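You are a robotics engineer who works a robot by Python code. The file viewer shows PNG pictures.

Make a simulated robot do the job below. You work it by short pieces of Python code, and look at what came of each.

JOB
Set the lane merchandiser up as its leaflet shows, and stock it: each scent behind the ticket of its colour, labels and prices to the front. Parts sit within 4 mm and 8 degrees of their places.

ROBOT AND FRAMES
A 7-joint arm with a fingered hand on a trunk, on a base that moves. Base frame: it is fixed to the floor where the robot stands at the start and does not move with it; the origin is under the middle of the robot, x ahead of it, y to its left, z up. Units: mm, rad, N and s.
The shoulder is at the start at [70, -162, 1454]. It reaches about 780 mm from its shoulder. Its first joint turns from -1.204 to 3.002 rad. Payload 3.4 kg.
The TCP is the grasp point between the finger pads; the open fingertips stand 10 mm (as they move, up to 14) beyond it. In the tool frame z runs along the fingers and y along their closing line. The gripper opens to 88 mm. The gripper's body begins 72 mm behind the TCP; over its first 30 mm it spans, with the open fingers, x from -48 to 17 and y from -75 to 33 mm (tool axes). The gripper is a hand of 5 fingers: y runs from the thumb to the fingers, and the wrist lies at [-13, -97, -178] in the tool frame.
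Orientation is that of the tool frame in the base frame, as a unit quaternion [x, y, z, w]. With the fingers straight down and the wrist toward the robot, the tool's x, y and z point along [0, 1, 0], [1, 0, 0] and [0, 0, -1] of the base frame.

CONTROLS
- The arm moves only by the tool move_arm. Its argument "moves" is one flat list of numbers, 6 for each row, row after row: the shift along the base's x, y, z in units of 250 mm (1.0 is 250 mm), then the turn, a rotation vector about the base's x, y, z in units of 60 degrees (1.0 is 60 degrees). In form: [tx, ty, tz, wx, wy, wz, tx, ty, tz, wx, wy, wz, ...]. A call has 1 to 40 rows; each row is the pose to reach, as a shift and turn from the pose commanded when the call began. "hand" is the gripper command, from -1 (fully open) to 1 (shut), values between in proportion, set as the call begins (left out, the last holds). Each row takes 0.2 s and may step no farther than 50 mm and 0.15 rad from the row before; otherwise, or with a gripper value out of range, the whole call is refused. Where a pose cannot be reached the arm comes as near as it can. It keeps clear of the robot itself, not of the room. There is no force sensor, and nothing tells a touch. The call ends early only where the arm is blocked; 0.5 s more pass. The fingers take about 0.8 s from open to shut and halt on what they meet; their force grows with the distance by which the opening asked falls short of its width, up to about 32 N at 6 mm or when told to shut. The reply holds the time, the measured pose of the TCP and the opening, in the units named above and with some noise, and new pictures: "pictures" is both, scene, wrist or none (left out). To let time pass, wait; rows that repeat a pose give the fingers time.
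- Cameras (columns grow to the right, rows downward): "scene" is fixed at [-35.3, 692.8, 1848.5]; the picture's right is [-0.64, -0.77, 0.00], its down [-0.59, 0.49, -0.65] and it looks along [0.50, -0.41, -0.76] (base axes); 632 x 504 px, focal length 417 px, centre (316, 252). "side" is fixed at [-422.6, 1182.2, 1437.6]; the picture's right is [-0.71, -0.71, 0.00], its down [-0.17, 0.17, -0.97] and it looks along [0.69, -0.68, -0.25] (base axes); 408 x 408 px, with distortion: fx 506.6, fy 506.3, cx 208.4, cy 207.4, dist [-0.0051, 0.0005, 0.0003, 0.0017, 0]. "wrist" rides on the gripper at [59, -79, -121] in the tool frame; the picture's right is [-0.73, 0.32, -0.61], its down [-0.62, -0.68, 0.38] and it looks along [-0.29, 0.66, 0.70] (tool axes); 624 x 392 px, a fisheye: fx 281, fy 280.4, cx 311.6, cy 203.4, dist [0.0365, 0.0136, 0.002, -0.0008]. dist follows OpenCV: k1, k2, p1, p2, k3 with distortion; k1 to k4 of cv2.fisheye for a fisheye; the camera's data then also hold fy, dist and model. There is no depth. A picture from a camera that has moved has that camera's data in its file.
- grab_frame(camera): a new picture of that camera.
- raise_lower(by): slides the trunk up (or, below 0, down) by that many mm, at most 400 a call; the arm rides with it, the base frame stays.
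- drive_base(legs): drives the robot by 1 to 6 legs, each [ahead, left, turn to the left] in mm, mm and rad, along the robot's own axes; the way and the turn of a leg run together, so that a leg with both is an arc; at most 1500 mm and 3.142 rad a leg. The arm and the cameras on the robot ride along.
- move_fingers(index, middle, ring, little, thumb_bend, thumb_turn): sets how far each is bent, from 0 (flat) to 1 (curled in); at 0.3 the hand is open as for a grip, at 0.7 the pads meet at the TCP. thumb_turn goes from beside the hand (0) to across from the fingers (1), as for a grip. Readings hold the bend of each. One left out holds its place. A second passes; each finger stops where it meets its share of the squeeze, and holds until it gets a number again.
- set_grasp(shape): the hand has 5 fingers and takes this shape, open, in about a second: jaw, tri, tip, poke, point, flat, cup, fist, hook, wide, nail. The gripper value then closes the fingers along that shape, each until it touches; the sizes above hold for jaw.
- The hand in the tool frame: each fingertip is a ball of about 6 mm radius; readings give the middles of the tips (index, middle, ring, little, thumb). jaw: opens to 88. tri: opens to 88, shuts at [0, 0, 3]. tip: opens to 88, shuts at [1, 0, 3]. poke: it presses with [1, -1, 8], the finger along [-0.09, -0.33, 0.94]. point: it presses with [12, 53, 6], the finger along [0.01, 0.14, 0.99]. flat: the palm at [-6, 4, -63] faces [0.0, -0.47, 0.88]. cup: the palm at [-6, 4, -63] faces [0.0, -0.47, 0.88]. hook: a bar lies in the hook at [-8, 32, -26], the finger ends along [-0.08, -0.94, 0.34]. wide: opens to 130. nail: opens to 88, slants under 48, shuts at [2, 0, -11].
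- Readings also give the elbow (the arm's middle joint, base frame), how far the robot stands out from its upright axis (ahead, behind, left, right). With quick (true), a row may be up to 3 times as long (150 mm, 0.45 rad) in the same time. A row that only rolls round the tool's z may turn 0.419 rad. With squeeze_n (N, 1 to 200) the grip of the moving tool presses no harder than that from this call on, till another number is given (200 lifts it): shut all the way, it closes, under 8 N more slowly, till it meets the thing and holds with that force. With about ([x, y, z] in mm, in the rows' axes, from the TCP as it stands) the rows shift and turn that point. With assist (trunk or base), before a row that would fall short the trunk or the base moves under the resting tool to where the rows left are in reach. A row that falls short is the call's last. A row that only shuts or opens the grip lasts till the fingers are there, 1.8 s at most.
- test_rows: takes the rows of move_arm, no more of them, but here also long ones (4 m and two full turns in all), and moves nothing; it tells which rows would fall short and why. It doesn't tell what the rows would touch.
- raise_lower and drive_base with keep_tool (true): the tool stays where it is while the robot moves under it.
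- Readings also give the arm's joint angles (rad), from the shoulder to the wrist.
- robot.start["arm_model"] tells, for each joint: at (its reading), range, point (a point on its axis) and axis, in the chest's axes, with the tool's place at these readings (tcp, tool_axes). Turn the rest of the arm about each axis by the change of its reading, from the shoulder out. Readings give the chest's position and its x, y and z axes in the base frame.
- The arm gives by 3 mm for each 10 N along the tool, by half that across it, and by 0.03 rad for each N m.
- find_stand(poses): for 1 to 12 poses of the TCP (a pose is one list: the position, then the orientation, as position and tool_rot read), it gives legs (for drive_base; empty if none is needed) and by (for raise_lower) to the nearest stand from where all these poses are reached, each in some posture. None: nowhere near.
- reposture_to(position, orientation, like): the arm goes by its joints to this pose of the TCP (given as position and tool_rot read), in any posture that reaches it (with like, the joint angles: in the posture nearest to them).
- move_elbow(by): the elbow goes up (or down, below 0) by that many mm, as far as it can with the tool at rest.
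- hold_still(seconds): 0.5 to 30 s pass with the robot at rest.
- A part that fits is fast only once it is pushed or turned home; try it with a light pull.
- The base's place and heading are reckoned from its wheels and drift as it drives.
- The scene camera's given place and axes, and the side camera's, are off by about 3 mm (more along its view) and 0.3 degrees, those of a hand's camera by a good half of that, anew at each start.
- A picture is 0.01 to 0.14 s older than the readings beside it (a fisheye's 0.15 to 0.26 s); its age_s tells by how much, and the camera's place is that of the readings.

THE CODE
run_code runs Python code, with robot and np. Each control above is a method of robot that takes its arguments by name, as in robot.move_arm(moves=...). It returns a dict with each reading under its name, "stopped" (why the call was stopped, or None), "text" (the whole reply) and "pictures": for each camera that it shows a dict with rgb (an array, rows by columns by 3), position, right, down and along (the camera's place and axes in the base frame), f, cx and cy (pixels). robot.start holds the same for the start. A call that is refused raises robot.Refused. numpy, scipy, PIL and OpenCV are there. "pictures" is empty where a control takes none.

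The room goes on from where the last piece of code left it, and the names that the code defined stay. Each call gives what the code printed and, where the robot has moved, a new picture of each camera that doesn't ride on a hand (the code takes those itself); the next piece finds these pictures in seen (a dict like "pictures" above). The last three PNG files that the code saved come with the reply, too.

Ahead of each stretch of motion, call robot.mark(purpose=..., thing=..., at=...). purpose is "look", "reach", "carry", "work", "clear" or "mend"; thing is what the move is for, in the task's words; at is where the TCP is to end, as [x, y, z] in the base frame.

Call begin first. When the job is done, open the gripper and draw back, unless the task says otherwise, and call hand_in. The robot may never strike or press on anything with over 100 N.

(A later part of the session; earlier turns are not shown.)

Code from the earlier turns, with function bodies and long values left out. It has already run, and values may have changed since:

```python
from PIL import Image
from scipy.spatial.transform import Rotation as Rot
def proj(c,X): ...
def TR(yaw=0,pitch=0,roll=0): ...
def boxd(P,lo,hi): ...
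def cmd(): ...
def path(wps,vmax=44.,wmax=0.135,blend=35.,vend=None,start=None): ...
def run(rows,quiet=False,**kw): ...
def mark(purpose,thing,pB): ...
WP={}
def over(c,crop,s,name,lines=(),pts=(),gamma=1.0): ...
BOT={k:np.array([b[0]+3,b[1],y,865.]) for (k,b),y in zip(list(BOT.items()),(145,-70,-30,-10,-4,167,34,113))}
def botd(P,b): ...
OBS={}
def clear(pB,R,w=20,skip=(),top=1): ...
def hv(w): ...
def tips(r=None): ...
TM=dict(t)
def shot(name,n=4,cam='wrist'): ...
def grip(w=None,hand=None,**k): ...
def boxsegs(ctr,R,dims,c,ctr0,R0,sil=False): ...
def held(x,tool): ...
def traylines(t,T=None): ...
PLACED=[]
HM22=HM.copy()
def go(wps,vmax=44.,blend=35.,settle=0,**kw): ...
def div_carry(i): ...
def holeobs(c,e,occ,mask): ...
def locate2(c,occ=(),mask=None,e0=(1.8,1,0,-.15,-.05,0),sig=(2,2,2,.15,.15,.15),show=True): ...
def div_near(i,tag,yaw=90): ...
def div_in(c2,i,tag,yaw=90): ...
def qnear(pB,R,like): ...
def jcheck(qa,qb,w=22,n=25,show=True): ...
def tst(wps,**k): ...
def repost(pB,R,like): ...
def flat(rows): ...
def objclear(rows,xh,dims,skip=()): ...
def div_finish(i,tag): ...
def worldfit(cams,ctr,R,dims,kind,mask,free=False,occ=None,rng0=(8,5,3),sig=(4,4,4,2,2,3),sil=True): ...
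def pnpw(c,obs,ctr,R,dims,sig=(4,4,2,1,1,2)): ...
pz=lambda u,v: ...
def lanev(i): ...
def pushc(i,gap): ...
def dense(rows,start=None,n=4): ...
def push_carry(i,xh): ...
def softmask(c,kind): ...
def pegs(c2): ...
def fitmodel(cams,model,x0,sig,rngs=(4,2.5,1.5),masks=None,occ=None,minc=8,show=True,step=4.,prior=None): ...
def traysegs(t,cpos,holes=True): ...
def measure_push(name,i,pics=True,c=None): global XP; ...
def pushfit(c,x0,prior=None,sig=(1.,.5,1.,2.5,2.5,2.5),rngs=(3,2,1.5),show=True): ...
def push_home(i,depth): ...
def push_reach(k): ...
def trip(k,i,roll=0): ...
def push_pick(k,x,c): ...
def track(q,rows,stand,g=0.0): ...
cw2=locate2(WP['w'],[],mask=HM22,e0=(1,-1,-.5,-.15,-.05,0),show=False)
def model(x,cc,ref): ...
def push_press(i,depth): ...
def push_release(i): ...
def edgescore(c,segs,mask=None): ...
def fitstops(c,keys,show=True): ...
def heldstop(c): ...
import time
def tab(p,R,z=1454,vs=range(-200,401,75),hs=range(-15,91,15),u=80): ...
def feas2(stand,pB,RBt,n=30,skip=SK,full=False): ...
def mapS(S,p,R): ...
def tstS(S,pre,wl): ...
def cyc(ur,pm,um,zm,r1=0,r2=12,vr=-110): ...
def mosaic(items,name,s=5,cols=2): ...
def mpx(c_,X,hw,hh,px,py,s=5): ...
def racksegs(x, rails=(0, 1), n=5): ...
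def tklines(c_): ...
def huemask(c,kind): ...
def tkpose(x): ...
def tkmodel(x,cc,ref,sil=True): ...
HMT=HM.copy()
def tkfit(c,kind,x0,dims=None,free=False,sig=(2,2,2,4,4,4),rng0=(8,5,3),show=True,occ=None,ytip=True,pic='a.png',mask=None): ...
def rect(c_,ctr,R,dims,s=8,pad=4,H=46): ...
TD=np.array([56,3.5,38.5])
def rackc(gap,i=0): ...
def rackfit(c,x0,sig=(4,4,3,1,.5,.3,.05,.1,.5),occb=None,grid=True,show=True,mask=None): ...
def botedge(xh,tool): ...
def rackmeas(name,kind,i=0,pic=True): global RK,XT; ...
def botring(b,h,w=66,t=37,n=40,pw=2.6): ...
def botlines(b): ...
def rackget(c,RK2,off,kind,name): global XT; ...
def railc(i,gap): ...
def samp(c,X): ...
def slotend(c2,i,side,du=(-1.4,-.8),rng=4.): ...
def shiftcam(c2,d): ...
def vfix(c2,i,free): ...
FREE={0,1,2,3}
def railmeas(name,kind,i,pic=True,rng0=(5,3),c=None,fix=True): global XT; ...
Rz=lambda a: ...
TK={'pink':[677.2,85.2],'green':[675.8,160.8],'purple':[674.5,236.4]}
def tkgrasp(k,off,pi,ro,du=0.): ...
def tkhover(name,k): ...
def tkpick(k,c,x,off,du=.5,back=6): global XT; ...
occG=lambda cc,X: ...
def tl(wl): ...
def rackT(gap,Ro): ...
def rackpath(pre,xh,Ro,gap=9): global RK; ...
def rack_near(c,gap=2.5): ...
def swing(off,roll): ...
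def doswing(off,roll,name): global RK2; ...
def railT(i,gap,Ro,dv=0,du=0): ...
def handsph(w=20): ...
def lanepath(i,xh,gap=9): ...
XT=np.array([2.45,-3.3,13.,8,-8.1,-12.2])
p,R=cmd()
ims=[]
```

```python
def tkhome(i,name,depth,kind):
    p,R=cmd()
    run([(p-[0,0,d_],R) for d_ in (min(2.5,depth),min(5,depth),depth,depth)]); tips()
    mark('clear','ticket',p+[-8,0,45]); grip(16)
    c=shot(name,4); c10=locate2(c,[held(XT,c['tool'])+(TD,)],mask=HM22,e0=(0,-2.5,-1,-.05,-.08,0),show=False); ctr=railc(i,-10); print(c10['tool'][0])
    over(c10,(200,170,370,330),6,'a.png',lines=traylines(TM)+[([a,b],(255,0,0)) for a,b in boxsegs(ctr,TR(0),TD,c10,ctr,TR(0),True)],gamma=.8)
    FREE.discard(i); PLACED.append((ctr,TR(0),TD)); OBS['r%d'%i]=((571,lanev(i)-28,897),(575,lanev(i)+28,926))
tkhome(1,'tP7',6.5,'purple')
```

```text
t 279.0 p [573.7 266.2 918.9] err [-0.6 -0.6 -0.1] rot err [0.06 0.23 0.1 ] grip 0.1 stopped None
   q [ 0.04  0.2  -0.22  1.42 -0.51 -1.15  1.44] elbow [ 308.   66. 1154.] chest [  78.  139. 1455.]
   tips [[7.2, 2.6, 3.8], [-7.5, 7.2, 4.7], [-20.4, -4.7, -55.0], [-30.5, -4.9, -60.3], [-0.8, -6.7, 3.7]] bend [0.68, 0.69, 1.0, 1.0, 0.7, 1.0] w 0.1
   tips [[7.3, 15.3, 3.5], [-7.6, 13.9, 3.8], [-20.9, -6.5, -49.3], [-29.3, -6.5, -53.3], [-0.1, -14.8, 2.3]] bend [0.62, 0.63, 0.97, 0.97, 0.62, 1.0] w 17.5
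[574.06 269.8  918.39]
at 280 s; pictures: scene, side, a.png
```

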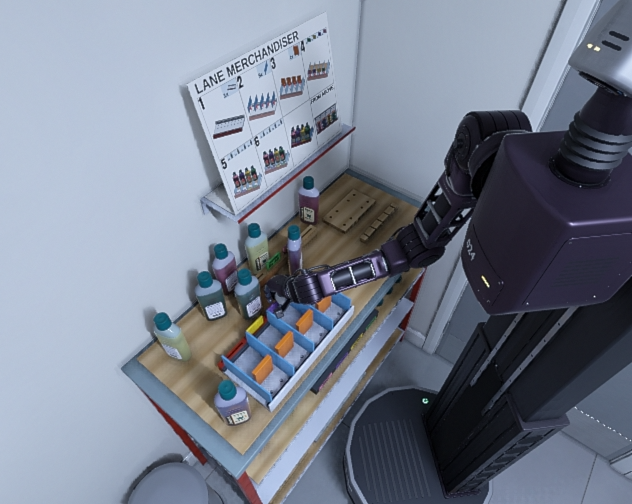

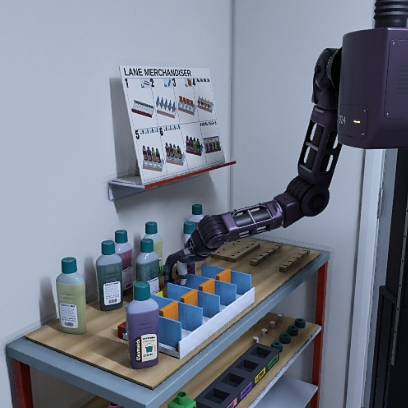

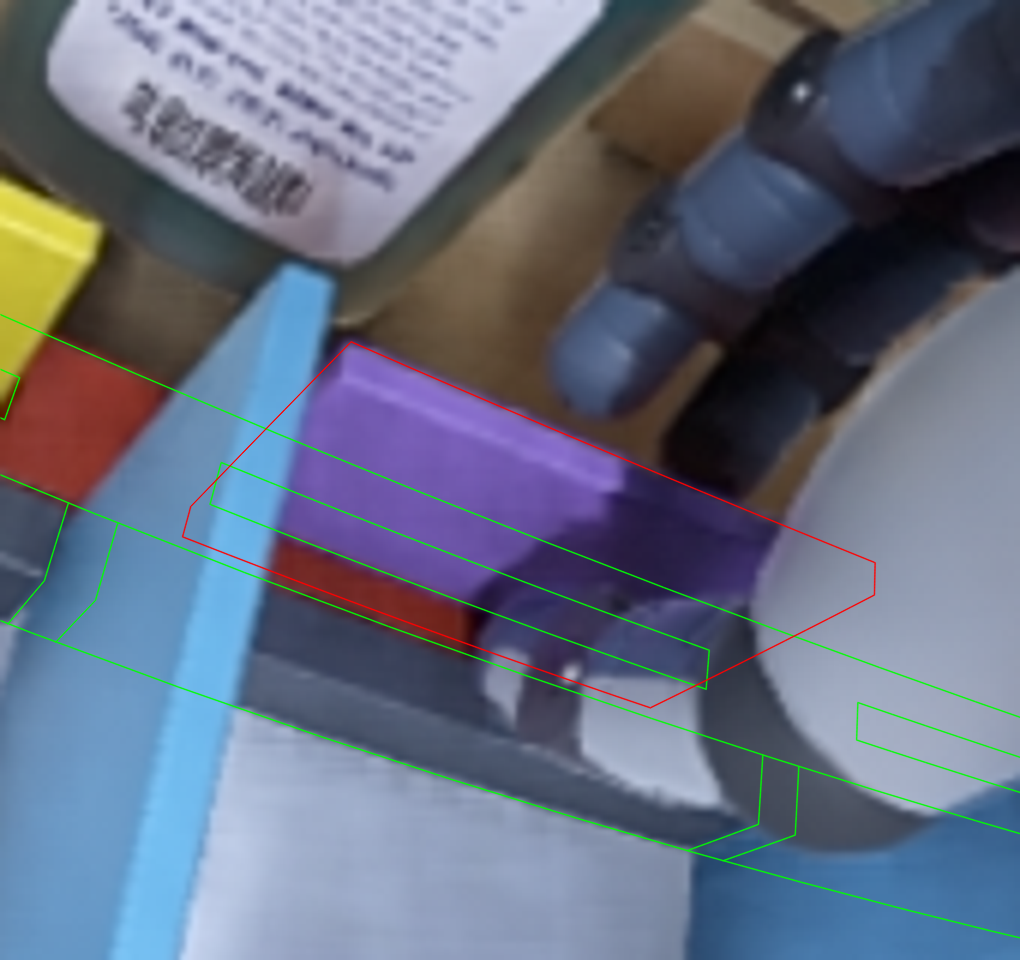

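```python
def tealmask(c):
    I=c['rgb']; R_,G_,B_=I[...,0],I[...,1],I[...,2]; s=I.sum(2)+20; sg=lambda x:1/(1+np.exp(-np.clip(x,-30,30)))
    m=sg(((G_-R_)/s-.17)/.03)*sg(((B_-R_)/s-.17)/.03)
    d={k:v for k,v in c.items() if k not in('g','g2')}; d['rgb']=np.repeat(m[...,None]*150,3,2); return d
CAP=np.array([16.2,150.,178.])
def capsegs(ctr,cc,ref,cap=None,Rb=np.eye(3),n=6):
    """ctr: base centre; silhouette of the cap"""
    r,z0,z1=CAP if cap is None else cap; e=Rb.T@(cc['position']-ref); a=np.arctan2(e[1],e[0]); da=np.arccos(r/np.hypot(e[0],e[1]))
    f=lambda t,z,rr=r:ctr+Rb@np.array([rr*np.cos(t),rr*np.sin(t),z])
    S=[(f(a+s*da,z0+2),f(a+s*da,z1-4)) for s in (1,-1)]
    ts=np.linspace(a-da*.8,a+da*.8,n); S+=[(f(t0,z0),f(t1,z0)) for t0,t1 in zip(ts[:-1],ts[1:])]
    if e[2]>z1+8:
        ts=np.linspace(a+np.pi-1.,a+np.pi+1.,n); S+=[(f(t0,z1,r-1.2),f(t1,z1,r-1.2)) for t0,t1 in zip(ts[:-1],ts[1:])]
    return S
WP['wL']=cw2
views=['wL','mC1L','mC4L','mD1L','mD8L','mB1L','mB4L','tY1L','tY5L','tP1L','hB','gB','hY','rY1','rP1','hP','gC','s','d']
def botocc(me):
    def occ(cc,X):
        P_=np.linspace(cc['position'],X,60)[:-1]
        return any(botd(P_,b).min()<2.5 for k,b in BOT.items() if k!=me)
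    return occ
TMK={n:tealmask(WP[n]) for n in views}
NB={}
for k,b in BOT.items():
    base=np.array([b[0],b[1],865.]); cams=[]
    for n in views:
        cc=WP[n]; uv=proj(cc,base+[0,0,165]); H_,W_=cc['rgb'].shape[:2]
        if (base-cc['position'])@cc['along']>0 and 8<uv[0]<W_-8 and 8<uv[1]<H_-8: cams.append(n)
    ms=[HM22|HMT if WP[n].get('model')=='fisheye' else None for n in cams]
    model=lambda x,cc,ref:capsegs(base+[x[0],x[1],0],cc,base,cap=x[2:5])
    x=fitmodel([TMK[n] for n in cams],model,[0,0,16.2,150,178],[3,3,1,3,3],rngs=(4,2.5,2),masks=ms,occ=botocc(k),minc=25,step=3,show=False)
    NB[k]=x; print(k,len(cams),x)
```

```text
purpleA 3 [ -0.3    0.36  15.57 150.92 179.99]
yellowA 5 [  0.19   1.64  15.43 150.94 174.84]
greenA 9 [ -1.56   0.34  15.42 151.26 176.94]
greenB 13 [ -0.66   2.62  15.6  151.16 178.13]
pinkA 13 [ -0.51   0.9   15.29 151.36 176.63]
yellowB 15 [ -0.33   0.23  15.14 151.09 177.28]
purpleB 15 [  0.13  -0.34  15.32 151.18 177.84]
pinkB 18 [ -1.37  -1.07  15.18 150.63 179.  ]
at 280 s; pictures: none, as the robot has not moved
```

```python
for k,x_ in NB.items(): BOT[k][:2]+=x_[:2]
CAP=np.array([15.7,151,179.]); TK['green']=[676.6,160.4]; TK['pink']=[677.3,85.]
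res=[]
for off in (6,10,14):
    for pi in (14,20,26,32):
        for ro in (-15,-20,-25,-30,-35):
            p,R=tkgrasp('green',off,pi,ro,du=-1.5)
            cl=[min((clear(p+[0,0,dz],R,13,skip=[n for n in list(BOT)+list(OBS)+['bench','shelf','wall','rwall','shelf2','leaflet'] if n not in b])[0]) for dz in (0,12,24)) for b in (('yellowB',),('purpleB',),('greenB',),('holder','tpink'))]
            res.append((round(min(cl[0]*2,cl[1],cl[2],cl[3]*2),1),off,pi,ro,cl))
for r_ in sorted(res,reverse=True)[:14]: print(r_)
```

```text
(4.4, 14, 32, -25, [2.2, 6.8, 32.5, 5.6])
(4.2, 14, 26, -20, [2.1, 4.5, 33.5, 6.6])
(4.2, 14, 26, -25, [2.1, 9.7, 28.6, 6.7])
(3.6, 14, 32, -30, [1.8, 10.2, 27.2, 5.6])
(3.6, 14, 26, -30, [1.8, 12.9, 24.2, 6.7])
(3.3, 14, 32, -20, [2.5, 3.3, 38.3, 5.5])
(3.0, 14, 32, -35, [1.5, 14.0, 21.4, 5.7])
(3.0, 14, 26, -35, [1.5, 16.4, 18.3, 6.8])
(2.6, 14, 20, -30, [1.3, 16.1, 20.1, 7.9])
(2.6, 14, 20, -35, [1.3, 19.4, 13.5, 8.0])
(2.6, 10, 32, -25, [1.3, 3.9, 32.6, 5.6])
(2.2, 10, 26, -25, [1.1, 7.0, 28.7, 6.7])
(1.8, 14, 20, -25, [0.9, 13.2, 23.4, 7.9])
(1.8, 10, 32, -30, [0.9, 7.0, 26.9, 5.6])
at 280 s; pictures: none, as the robot has not moved
```

```python
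def section(sh,n=180):
    a=np.linspace(0,2*np.pi,n,endpoint=False); return np.c_[sh[1]*np.sign(np.cos(a))*np.abs(np.cos(a))**(2/sh[2]),sh[0]*np.sign(np.sin(a))*np.abs(np.sin(a))**(2/sh[2])]
def surfx(sh,y): return sh[1]*(1-(abs(y)/sh[0])**sh[2])**(1/sh[2])
def bodysegs(base,Rb,sh,cc,base0,Rb0,labels=True,h=(15,118)):
    """sh: half width, half thickness, exponent, front label half width, back label half width, front z0,z1, back z0,z1"""
    e=Rb.T@(cc['position']-base); P2=section(sh,720); d=P2-e[:2]; a0=np.arctan2(-e[1],-e[0]); ang=(np.arctan2(d[:,1],d[:,0])-a0+np.pi)%(2*np.pi)-np.pi
    f=lambda q,z:base+Rb@np.array([q[0],q[1],z]); S=[(f(P2[j],h[0]),f(P2[j],h[1])) for j in (ang.argmax(),ang.argmin())]
    if labels:
        e0=Rb0.T@(cc['position']-base0)
        for sg,hw,hw0,z0,z1 in ((1,sh[3],SH0[3],sh[5],sh[6]),(-1,sh[4],SH0[4],sh[7],sh[8])):
            for s in (1,-1):
                q0_=np.array([sg*surfx(SH0,hw0),s*hw0]); nrm=np.array([sg*.85,s*.52]); v_=e0[:2]-q0_
                if nrm@v_/np.linalg.norm(v_)>.35: q=(sg*surfx(sh,hw),s*hw); S.append((f(q,z0+5),f(q,z1-5)))
            v_=e0[:2]-[sg*18,0]
            if sg*v_[0]/np.linalg.norm(v_)>.5:
                for z in (z0,z1):
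                    for y0,y1 in ((-12,0),(0,12)): S.append((f((sg*surfx(sh,y0),y0),z),f((sg*surfx(sh,y1),y1),z)))
    return S
SH0=np.array([33,18,2.6,22,19,13,72,12,70.])
def botR(b): return Rz(b[2])
def botdraw(cc,b,sh=None):
    base=np.array([b[0],b[1],b[3]]); sh=SH0 if sh is None else sh
    return [[s[0],s[1]] for s in bodysegs(base,botR(b),sh,cc,base,botR(b))+capsegs(base,cc,base)]
mosaic([(WP[n],[BOT[k][0],BOT[k][1],950],70,70,botdraw(WP[n],BOT[k])) for n,k in (('wL','greenA'),('mC1L','greenB'),('mD1L','yellowB'),('hB','pinkB'),('rY1','purpleB'),('mB1L','yellowA'))],'a.png',s=4,cols=3)
```

```text
Traceback (most recent call last):
  File "code193", line 24, in <module>
    mosaic([(WP[n],[BOT[k][0],BOT[k][1],950],70,70,botdraw(WP[n],BOT[k])) for n,k in (('wL','greenA'),('mC1L','greenB'),('mD1L','yellowB'),('hB','pinkB'),('rY1','purpleB'),('mB1L','yellowA'))],'a.png',s=4,cols=3)
    ~~~~~~^^^^^^^^^^^^^^^^^^^^^^^^^^^^^^^^^^^^^^^^^^^^^^^^^^^^^^^^^^^^^^^^^^^^^^^^^^^^^^^^^^^^^^^^^^^^^^^^^^^^^^^^^^^^^^^^^^^^^^^^^^^^^^^^^^^^^^^^^^^^^^^^^^^^^^^^^^^^^^^^^^^^^^^^^^^^^^^^^^^^^^^^^^^^^^^^^^^^^^^^^^
  File "code142", line 8, in mosaic
    Image.fromarray(np.vstack([np.hstack(ims[i:i+cols]) for i in range(0,len(ims),cols)])).save(name)
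                               ~~~~~~~~~^^^^^^^^^^^^^^^
ValueError: all the input array dimensions except for the concatenation axis must match exactly, but along dimension 0, the array at index 0 has size 560 and the array at index 2 has size 556
at 280 s; pictures: none, as the robot has not moved
```

```python
def mosaic(items,name,s=5,cols=2):
    ims=[]
    for c_,X,hw,hh,L in items:
        uv=proj(c_,np.array(X,float)).round().astype(int); cr=(uv[0]-hw,uv[1]-hh,uv[0]+hw,uv[1]+hh); ims.append(over(c_,cr,s,'tmp.jpg',lines=L,gamma=.75))
    while len(ims)%cols: ims.append(ims[-1]*0)
    Image.fromarray(np.vstack([np.hstack(ims[i:i+cols]) for i in range(0,len(ims),cols)])).save(name)
SHOW=(('wL','greenA'),('mC1L','greenB'),('mD1L','yellowB'),('hB','pinkB'),('rY1','purpleB'),('mB1L','yellowA'))
mosaic([(WP[n],[BOT[k][0],BOT[k][1],950],70,70,botdraw(WP[n],BOT[k])) for n,k in SHOW],'a.png',s=4,cols=3)
```

```text
at 280 s; pictures: a.png
```

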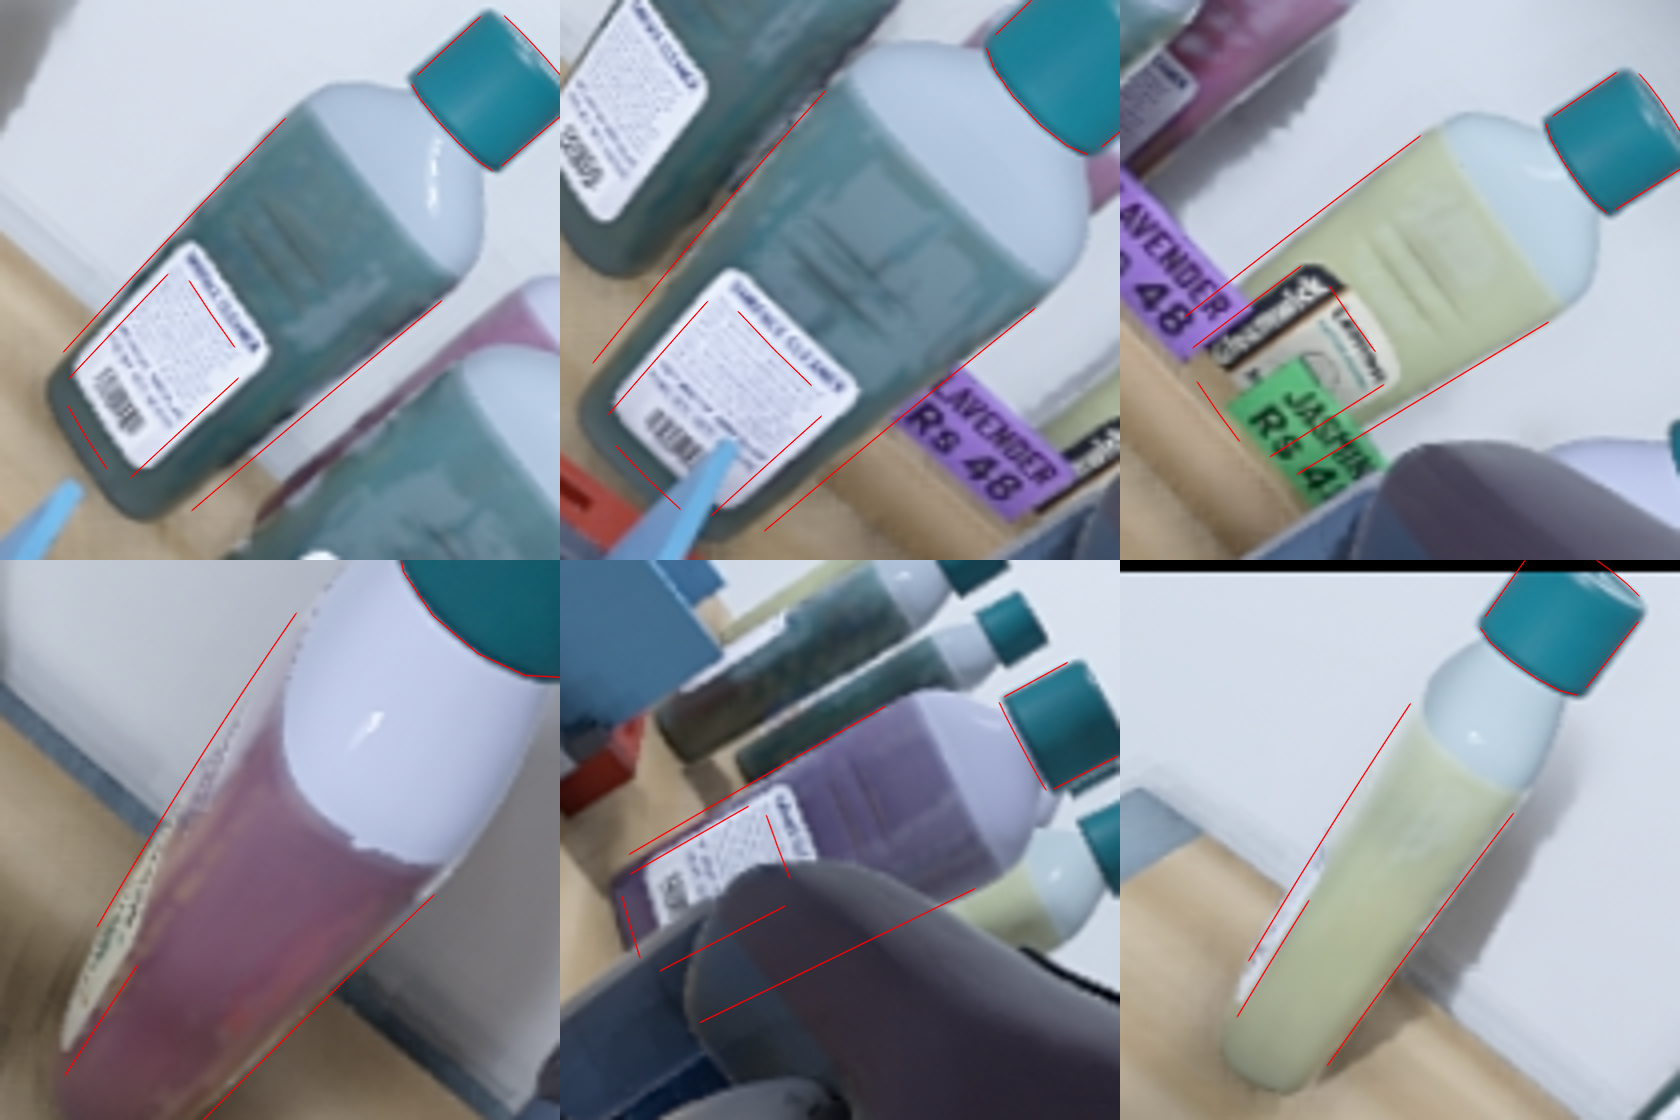

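```python
SH0=np.array([31.5,17.2,2.6,23,22,22,78,22,78.,4,0])
def shat(sh,h): return np.array([sh[0]+sh[9]*(h-70)/100,sh[1]+sh[10]*(h-70)/100,sh[2]])
def tang(sh3,e):
    # tangent points of the superellipse from e
    P2=section(sh3,240); d=P2-e[:2]; a0=np.arctan2(-e[1],-e[0]); ang=(np.arctan2(d[:,1],d[:,0])-a0+np.pi)%(2*np.pi)-np.pi
    return P2[ang.argmax()],P2[ang.argmin()]
def bodysegs(base,Rb,sh,cc,base0,Rb0,labels=True,h=(18,116)):
    e=Rb.T@(cc['position']-base); f=lambda q,z:base+Rb@np.array([q[0],q[1],z])
    T0,T1=tang(shat(sh,h[0]),e),tang(shat(sh,h[1]),e); S=[(f(T0[j],h[0]),f(T1[j],h[1])) for j in (0,1)]
    if labels:
        e0=Rb0.T@(cc['position']-base0)
        for sg,hw,hw0,z0,z1 in ((1,sh[3],SH0[3],sh[5],sh[6]),(-1,sh[4],SH0[4],sh[7],sh[8])):
            for s in (1,-1):
                q0_=np.array([sg*surfx(SH0,hw0),s*hw0]); nrm=np.array([sg*.87,s*.5]); v_=e0[:2]-q0_
                if nrm@v_/np.linalg.norm(v_)>.35: S.append(tuple(f((sg*surfx(shat(sh,z),hw),s*hw),z) for z in (z0+5,z1-5)))
            v_=e0[:2]-[sg*18,0]
            if sg*v_[0]/np.linalg.norm(v_)>.5:
                for z in (z0,z1):
                    for y0,y1 in ((-14,0),(0,14)): S.append((f((sg*surfx(shat(sh,z),y0),y0),z),f((sg*surfx(shat(sh,z),y1),y1),z)))
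    return S
def occall(cc,X):
    me=min(BOT,key=lambda k:np.hypot(*(BOT[k][:2]-X[:2]))); P_=np.linspace(cc['position'],X,70)[:-1]
    if any(botd(P_,b).min()<1 for k,b in BOT.items() if k!=me): return True
    return any(boxd(P_,*OBS[k]).min()<2 for k in OBS if k[0] in 'dsh') or boxd(P_,(672,-22,900),(682,266,930)).min()<1.5
names=list(BOT); vw=['wL','mC1L','mD1L','mB1L','tY1L','tP1L','hB','hY','rY1','hP','gC','s','d']
inview={n:[k for k in names if (np.r_[BOT[k][:2],950]-WP[n]['position'])@WP[n]['along']>30 and all(-20<proj(WP[n],np.r_[BOT[k][:2],950])[j]<WP[n]['rgb'].shape[1-j]+20 for j in (0,1))] for n in vw}
for n in vw: WP[n]['nm']=n
B0={k:BOT[k].copy() for k in names}
def allmodel(x,cc,ref):
    S=[]
    for k in inview[cc['nm']]:
        j=11+3*names.index(k); b=B0[k]; g=lambda y:(np.array([b[0]+y[j],b[1]+y[j+1],865.]),Rz(b[2]+y[j+2]))
        S+=bodysegs(*g(x),x[:11],cc,*g(ref))
    return S
t0=time.time()
xb=fitmodel([WP[n] for n in vw],allmodel,np.r_[SH0,np.zeros(24)],[2,2,.3,2,2,3,3,3,3,3,2]+[.7,.7,6]*8,rngs=(3.5,2),masks=[HM22|HMT if WP[n].get('model')=='fisheye' else None for n in vw],occ=occall,step=5)
print(xb[:11]); print({k:xb[11+3*i:14+3*i].round(1) for i,k in enumerate(names)}); print(time.time()-t0)
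BN={k:B0[k]+np.r_[xb[11+3*i:14+3*i],0] for i,k in enumerate(names)}
mosaic([(WP[n],[BOT[k][0],BOT[k][1],950],70,70,botdraw(WP[n],BN[k],xb[:11])) for n,k in SHOW],'a.png',s=4,cols=3)
```

```text
fit n [183, 116, 120, 94, 111, 173, 38, 47, 78, 97, 31, 133, 136] med|r| [0.36, 0.18, 0.38, 0.43, 0.27, 0.44, 0.25, 0.5, 0.39, 0.51, 0.81, 0.4, 0.4] sd [0.05 0.05 0.05 0.19 0.05 0.44 0.28 0.15 0.1  0.12 0.13 0.11 0.13 0.23 0.15 0.09 0.22 0.12 0.05 0.17 0.07 0.04 0.2  0.38 0.17 0.87 0.25 0.12 0.85 0.07 0.11
 0.31 0.14 0.08 0.25]
[31.39 16.82  3.39 20.03 21.54 19.98 77.73 19.04 77.63  3.95 -1.12]
{'purpleA': array([0.4, 0.3, 2.3]), 'yellowA': array([-0.1,  0.2, -3.8]), 'greenA': array([ 1. ,  0.2, -1.1]), 'greenB': array([1. , 0.1, 2.9]), 'pinkA': array([0.9, 0.1, 5.2]), 'yellowB': array([-0.8,  0. , -5. ]), 'purpleB': array([ 0.7,  0.3, -0.8]), 'pinkB': array([ 0.1, -0.3, -3.5])}
91.21483278274536
at 280 s; pictures: a.png
```

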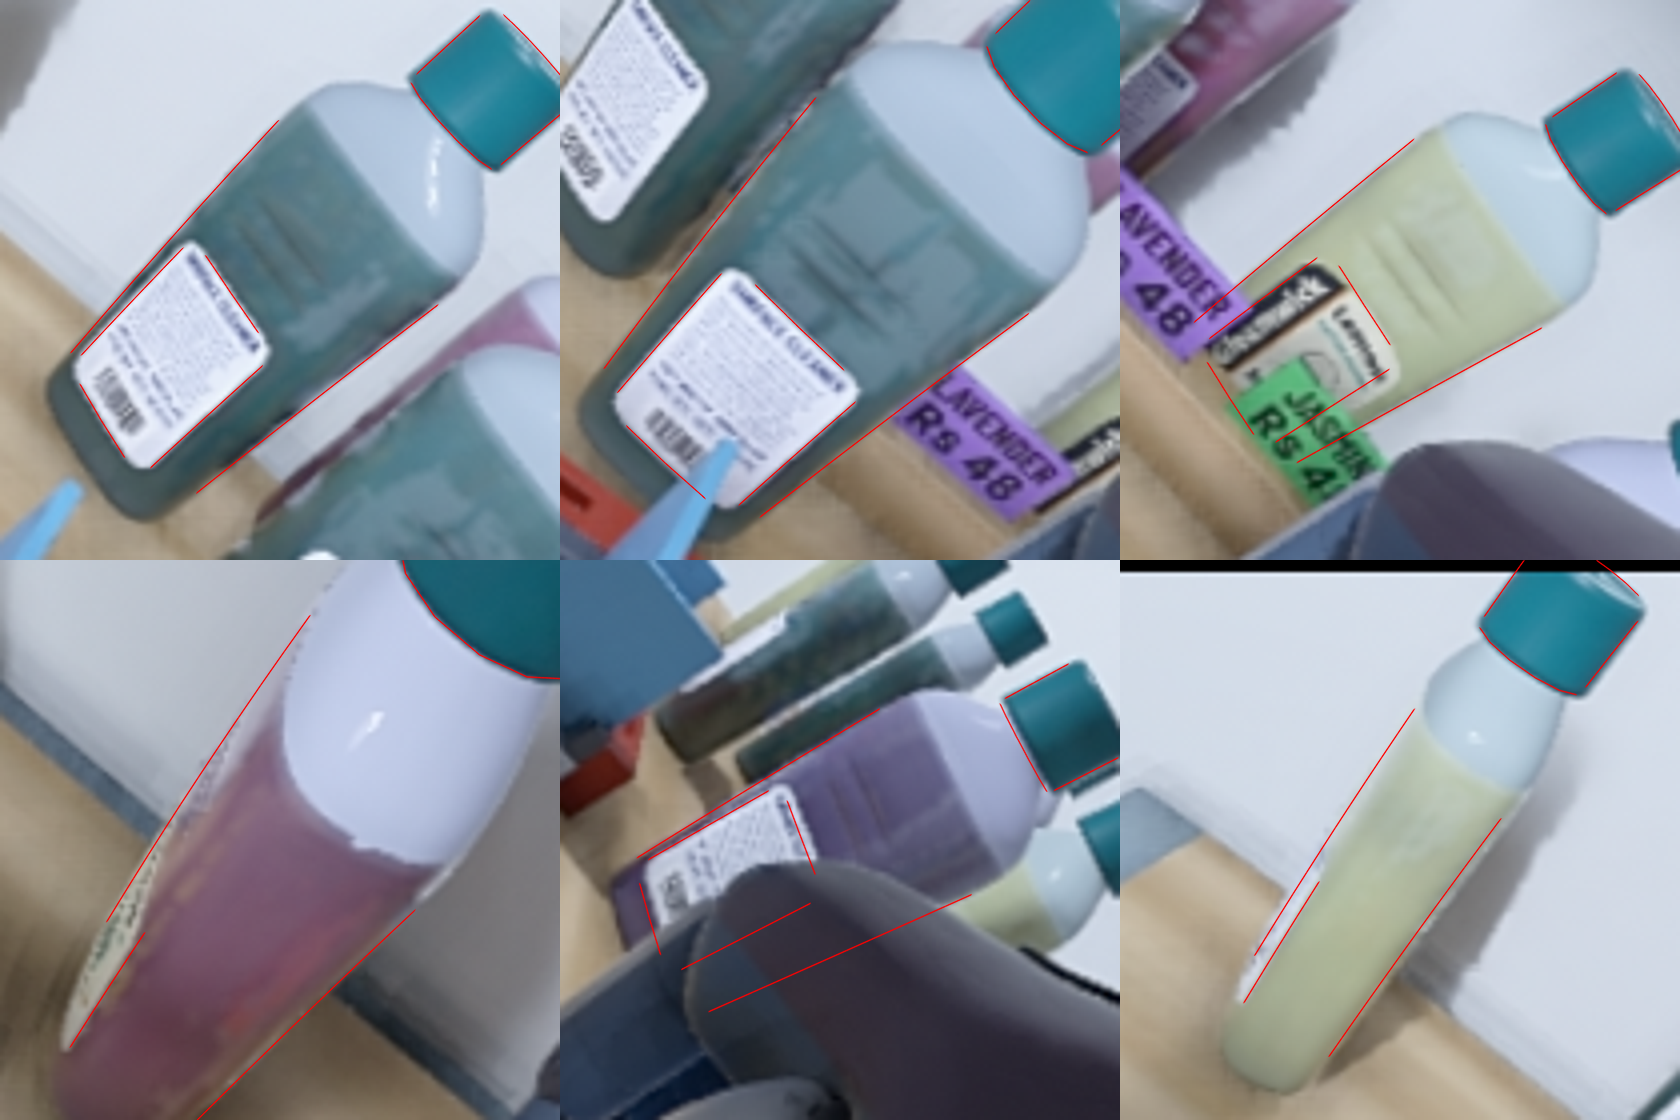

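```python
SH0=np.r_[31.4,17.0,3.3,22.5,21.6,20,77.7,19.3,77.6,4,0]
for k in names:
    BOT[k][:2]=BN[k][:2]*.5+B0[k][:2]*.5
    if k not in('yellowB',): BOT[k][2]=BN[k][2]
def botd(P,b):
    a=np.radians(b[2]); d=P[:,:2]-b[:2]; x=np.abs(d@[np.cos(a),np.sin(a)]); y=np.abs(d@[-np.sin(a),np.cos(a)]); h=P[:,2]-b[3]
    side=np.hypot(x,np.maximum(y-(13+4*np.clip(h,0,125)/125),0))-17.5; rho=np.hypot(x,y); lo=np.maximum(-h,0)
    return np.minimum.reduce([np.hypot(np.maximum(side,0),np.maximum(h-133,0)+lo),np.hypot(np.maximum(np.hypot(x,np.maximum(y-9,0))-17,0),np.maximum(h-146,0)+lo),np.hypot(np.maximum(rho-16.5,0),np.maximum(h-180,0)+lo)])
pg,Rg=tkgrasp('green',13,23,-28,du=-1.5); p,R=cmd()
print([clear(pg+[0,0,dz],Rg,12,skip=('tgreen',),top=3) for dz in (0,15,30)])
wps=[(p+[0,0,30],R,18),(p+[-10,-4,60],TR(5,10,0),30),([592,215,985],TR(-1,20,-14)),([635,190,966],Rg),(pg+[-6,0,31],Rg,25)]
for rw in path(wps,blend=14): print(np.round(rw[0]),clear(*rw,13),end='; ')
xg=np.r_[Rz(0)@(Rg.T@TR(0))@[-13,0,11.5],0,0,0]; xg[3:]=np.degrees(Rot.from_matrix(TR(0,11,-28).T@TR(0)).as_rotvec()); print(xg)
preG=[([645,200,962],Rg),([585,200,990],TR(-2,18,-24)),([548,150,998],TR(0,12,-18)),([556,50,984],TR(12,10,-14))]
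RO=TR(90,-3,0); w2=rackpath(preG,xg,RO); pt,Rt=w2[-1][:2]
st0=(pg+[-4,0,30],Rg)
print(min(clear(*rw,4) for rw in dense(path(w2,blend=16,start=st0),start=st0)),objclear(dense(path(w2,blend=16,start=st0),start=st0),xg,TD,skip=('rack','tgreen')))
print(tl(wps+[(pg,Rg),st0]+w2+[(pt-[0,0,19],Rt),(pt+[0,0,10],Rt),([560,-108,945],TR(48,2,-10)),([585,-108,950],TR(0,0,0)),([566,-108,946],TR(-48,0,5)),([535,-109,934],TR(-90,2,10))]))
```

```text
[[(1.4, 'd2'), (3.2, 'yellowB'), (7.5, 'holder')], [(3.2, 'yellowB'), (13.2, 'purpleB'), (14.4, 'd2')], [(3.2, 'yellowB'), (13.1, 'purpleB'), (26.4, 'greenB')]]
[574. 267. 935.] (4.2, 'r1'); [574. 267. 949.] (15.1, 'r1'); [571. 266. 958.] (16.9, 'greenB'); [569. 265. 966.] (19.3, 'greenB'); [566. 263. 974.] (22.5, 'greenB'); [567. 258. 980.] (25.6, 'greenB'); [578. 239. 982.] (24.3, 'd1'); [589. 220. 984.] (30.1, 'd1'); [609. 205. 978.] (29.9, 'purpleB'); [626. 195. 970.] (20.7, 'purpleB'); [642. 187. 963.] (14.5, 'purpleB'); [663. 177. 954.] (8.1, 'purpleB'); [669. 173. 952.] (8.6, 'yellowB'); [-6.47 -4.28 15.53 10.78 27.91 -2.69]
(10.7, 'purpleB') (5.7, 'purpleB')
every row is in reach
at 280 s; pictures: scene, side
```

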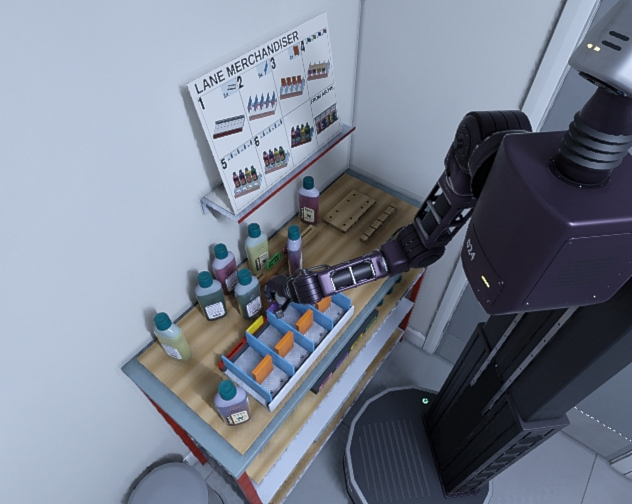

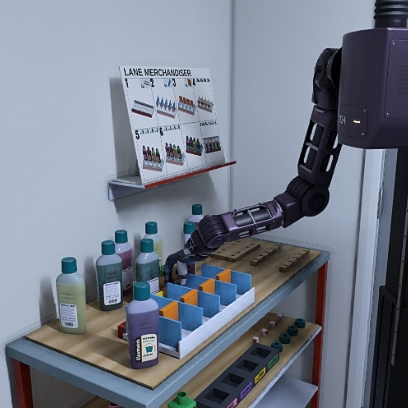

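```python
ALL=lambda:list(BOT)+list(OBS)+['bench','shelf','wall','rwall','shelf2','leaflet']
def clb(p,R,w,b): return clear(p,R,w,skip=[n for n in ALL() if n not in b])[0]
res=[]
for off in (12,15,18):
    for pi in (15,18,21,24):
        for ro in (-17,-20,-23,-26):
            p_,R_=tkgrasp('green',off,pi,ro,du=-1.5)
            cl=[min(clb(p_+[0,0,dz],R_,12,b) for dz in (0,12,24)) for b in (('yellowB',),('purpleB',),('d1','d2','d3','s1','s2'),('holder',))]
            res.append((round(min(cl[0]*3.5,cl[1],cl[2]*.8),1),off,pi,ro,cl))
for r_ in sorted(res,reverse=True)[:10]: print(r_)
```

```text
(11.4, 18, 21, -23, [3.6, 14.9, 14.3, 7.8])
(11.1, 18, 21, -20, [3.3, 11.1, 21.5, 7.8])
(10.2, 15, 21, -23, [2.9, 12.6, 15.8, 7.8])
(9.5, 18, 24, -20, [3.9, 9.5, 16.2, 7.2])
(8.6, 15, 24, -23, [3.8, 11.1, 10.7, 7.2])
(8.3, 15, 21, -20, [2.6, 8.3, 23.1, 7.8])
(8.3, 12, 24, -23, [3.3, 8.3, 12.6, 7.2])
(8.2, 12, 21, -26, [2.4, 12.6, 10.2, 7.8])
(7.7, 12, 21, -23, [2.2, 9.8, 17.5, 7.8])
(7.4, 18, 18, -26, [2.1, 18.3, 12.6, 8.4])
at 280 s; pictures: none, as the robot has not moved
```

```python
pg,Rg=tkgrasp('green',16,21,-22,du=-1.5); p,R=cmd()
mark('clear','ticket',p+[0,0,30])
wps=[(p+[0,0,30],R,18),(p+[-10,-4,60],TR(5,10,0),30),([592,222,985],TR(-1,18,-12)),([638,197,966],Rg),(pg+[-6,0,31],Rg,25)]
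print(min(clear(*rw,13,skip=('r1',)) for rw in dense(path(wps,blend=14))))
r,rows=tst(wps+[(pg,Rg)],blend=14); print(len(rows),r['text'].split('\n')[0]); assert r['text'].startswith('every')
mark('reach','ticket',pg)
rows=path(wps,blend=14); run(rows[:2],quiet=True) if False else None
r=go(wps,blend=14,settle=2,hand=hv(12.5)); tips()
c,x=tkhover('hG','green')
```

```text
(0.5, 'd1')
13 every row is in reach
t 283.4 p [667.  177.  952.6] err [-2.1  0.6  1.1] rot err [-0.11  0.09  0.02] grip 12.9 stopped None
   q [ 0.11  0.26 -0.11  1.26 -0.84 -1.11  1.17] elbow [ 336.   64. 1159.] chest [  77.  140. 1454.]
   tips [[7.1, 12.0, 3.1], [-8.1, 12.2, 3.5], [-20.1, -6.5, -46.7], [-30.0, -6.3, -51.5], [-0.3, -13.4, 3.2]] bend [0.65, 0.64, 0.95, 0.96, 0.65, 1.0] w 12.9
   fit n [57] med|r| [0.16] sd [0.65 0.51 0.45 0.22 0.66 0.05 0.05 0.22]
[678.87 159.46 927.22   0.53   0.    55.99   3.49  28.71] tool [668.55 176.82 952.28] cmd [669.1 176.4 951.5]
at 283 s; pictures: scene, side, a.png
```

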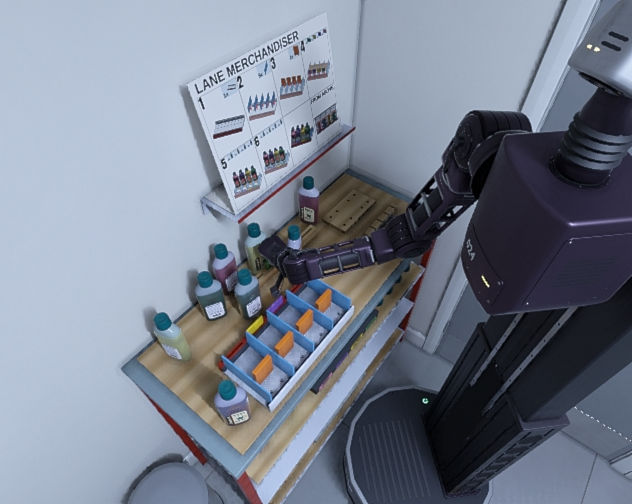

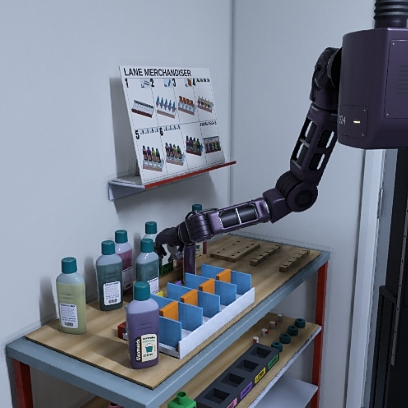

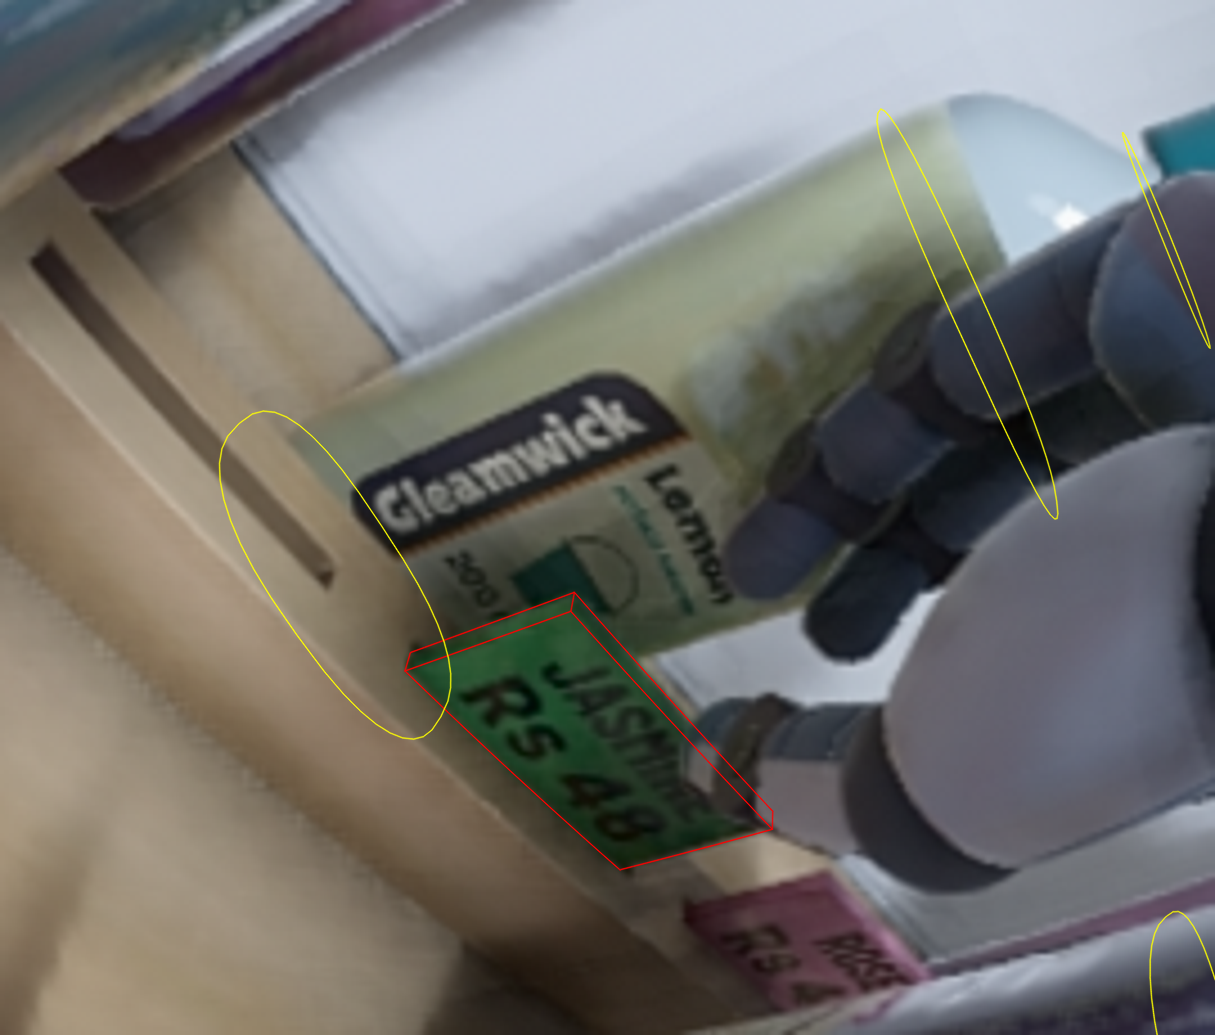

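```python
x[0]=678.; x[1]=159.8
c,x0=tkpick('green',c,x,16,du=-1.3,back=3); print(x0)
x0[3:]=np.degrees(Rot.from_matrix(TR(0,10,-22).T@TR(0)).as_rotvec()); x0[1]=-2.5
XT=tkfit(c,'green',x0); print(XT)
cd=shot('d',4,'side'); over(cd,(100,205,220,300),8,'b.png',lines=[l for k in ('yellowB','purpleB','greenB') for l in botlines(BOT[k])[2:]],gamma=.8)
```

```text
[(-0.1, 'yellowB'), (6.8, 'holder'), (12.0, 'purpleB')]
t 284.5 p [678.1 176.2 921. ] err [0.9 0.8 0.9] rot err [-0.11  0.09  0.02] grip 12.9 stopped None
   q [ 0.18  0.25 -0.13  1.04 -0.91 -1.02  1.3 ] elbow [ 348.   78. 1166.] chest [  77.  140. 1454.]
   tips [[7.2, 5.8, 3.2], [-6.9, 7.6, 4.0], [-20.6, -5.8, -48.2], [-31.2, -7.4, -52.8], [0.3, -6.3, 3.8]] bend [0.69, 0.68, 0.96, 0.97, 0.7, 1.0] w 0.5
t 286.8 p [674.3 176.1 951.1] err [0.1 0.6 1. ] rot err [-0.02 -0.04 -0.1 ] grip 1.0 stopped None
   q [ 0.13  0.26 -0.1   1.23 -0.84 -1.09  1.17] elbow [ 343.   65. 1159.] chest [  78.  140. 1453.]
   tips [[7.3, 5.9, 3.3], [-6.9, 7.6, 4.0], [-20.9, -5.6, -53.6], [-30.7, -6.4, -57.6], [-0.3, -5.8, 2.4]] bend [0.7, 0.69, 1.0, 1.0, 0.7, 1.0] w 1.0
[-10.77  -5.16  16.04  20.55  21.93  -5.01]
   fit n [89] med|r| [0.07] sd [0.22 0.29 0.53 0.25 0.18 0.17]
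[-8.89 -1.65 17.39 10.89 25.3  -4.31]
at 287 s; pictures: scene, side, a.png, b.png
```

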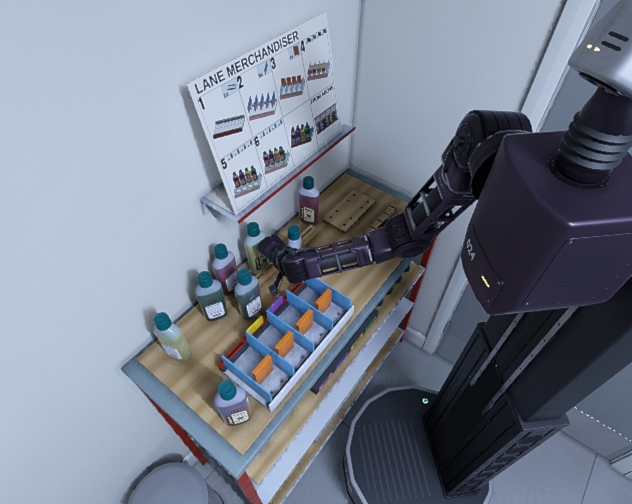

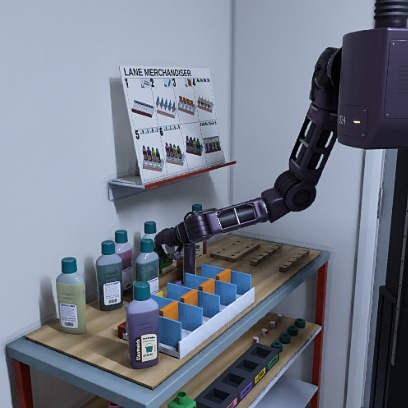

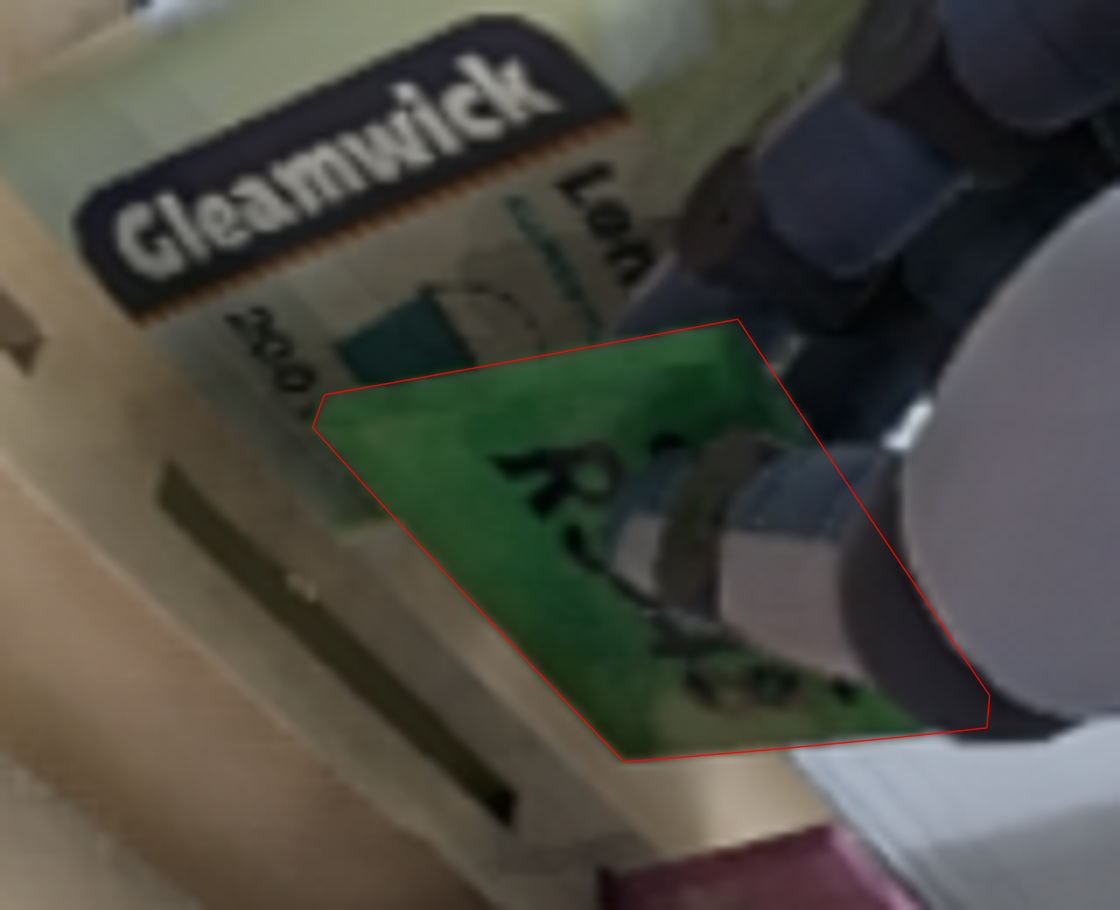

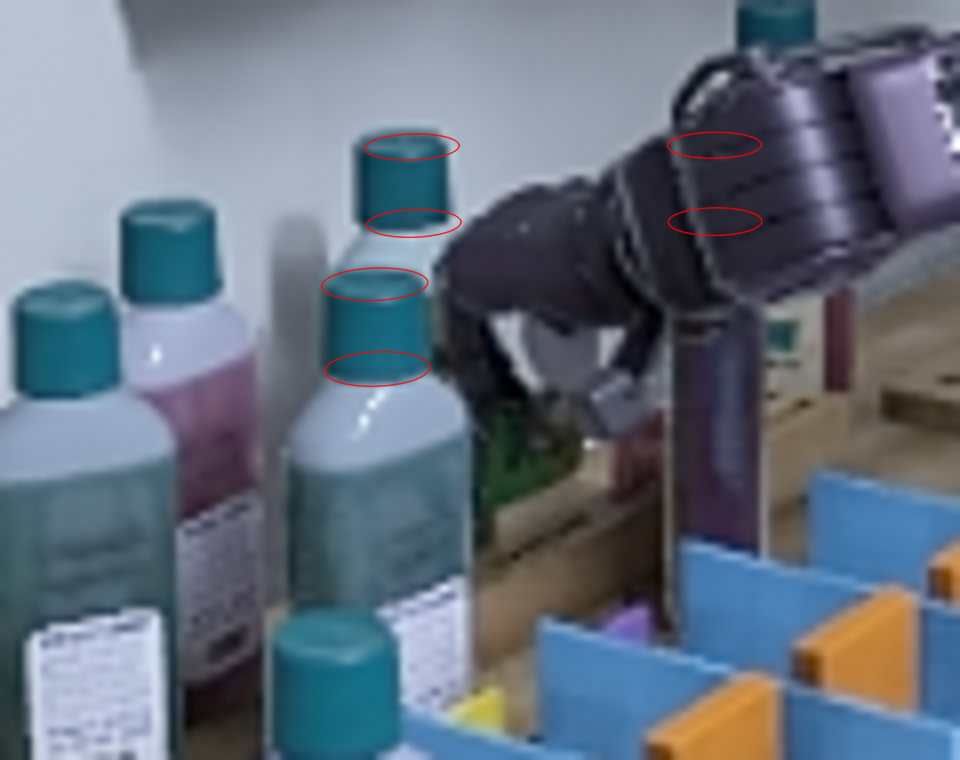

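```python
p,R=cmd()
preG=[(p+[-9,3,1],R,6),([658,206,957],R,18),([625,218,970],TR(-1,20,-20)),([578,210,992],TR(-2,17,-18)),([548,150,1000],TR(0,12,-16)),([556,50,986],TR(12,10,-14))]
RO=TR(90,-3,0); wps=rackpath(preG,XT,RO); D_=dense(path(wps,blend=12))
print(min(clear(*rw,4) for rw in D_[4:]),objclear(D_,XT,TD,skip=('rack',)))
r,rows=tst(wps+[(wps[-1][0]-[0,0,20],wps[-1][1])],blend=12); print(len(rows),r['text'].split('\n')[0]); assert r['text'].startswith('every')
assert objclear(D_,XT,TD,skip=('rack',))[0]>6
mark('carry','ticket',wps[-1][0]-[0,0,19])
r=go(wps,blend=12,settle=2); tips()
c=rackmeas('rG1','green')
cd=shot('d',4,'side'); over(cd,(100,205,220,300),8,'b.png',lines=[l for k in ('yellowB','purpleB','greenB') for l in botlines(BOT[k])[2:]],gamma=.8)
```

```text
(9.5, 'purpleB') (14.3, 'd0')
25 every row is in reach
t 292.5 p [ 521.9 -109.   924.5] err [ 0.8 -1.1  0.2] rot err [0.16 0.31 0.02] grip 1.4 stopped None
   q [-0.79  0.77  0.2   1.01 -0.4   0.85  0.33] elbow [ 298. -177. 1282.] chest [  77.  138. 1455.]
   tips [[7.3, 5.9, 3.3], [-8.9, 7.1, 2.8], [-21.6, -3.0, -54.0], [-31.1, -4.6, -59.0], [-0.3, -5.8, 2.4]] bend [0.7, 0.7, 1.0, 1.0, 0.7, 1.0] w 1.4
   XT [-9.55  0.4  19.2   3.01 23.89 -1.85] RK [ 535.84 -107.58  884.41    0.09] 
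   edge [-25.9    3.32   7.07] [2.09 2.9  7.67] [30.09  2.48  8.26] lean [1.3 5.1] tool-cmd [-0.37 -0.28  0.15]
at 293 s; pictures: scene, side, a.png, b.png
```

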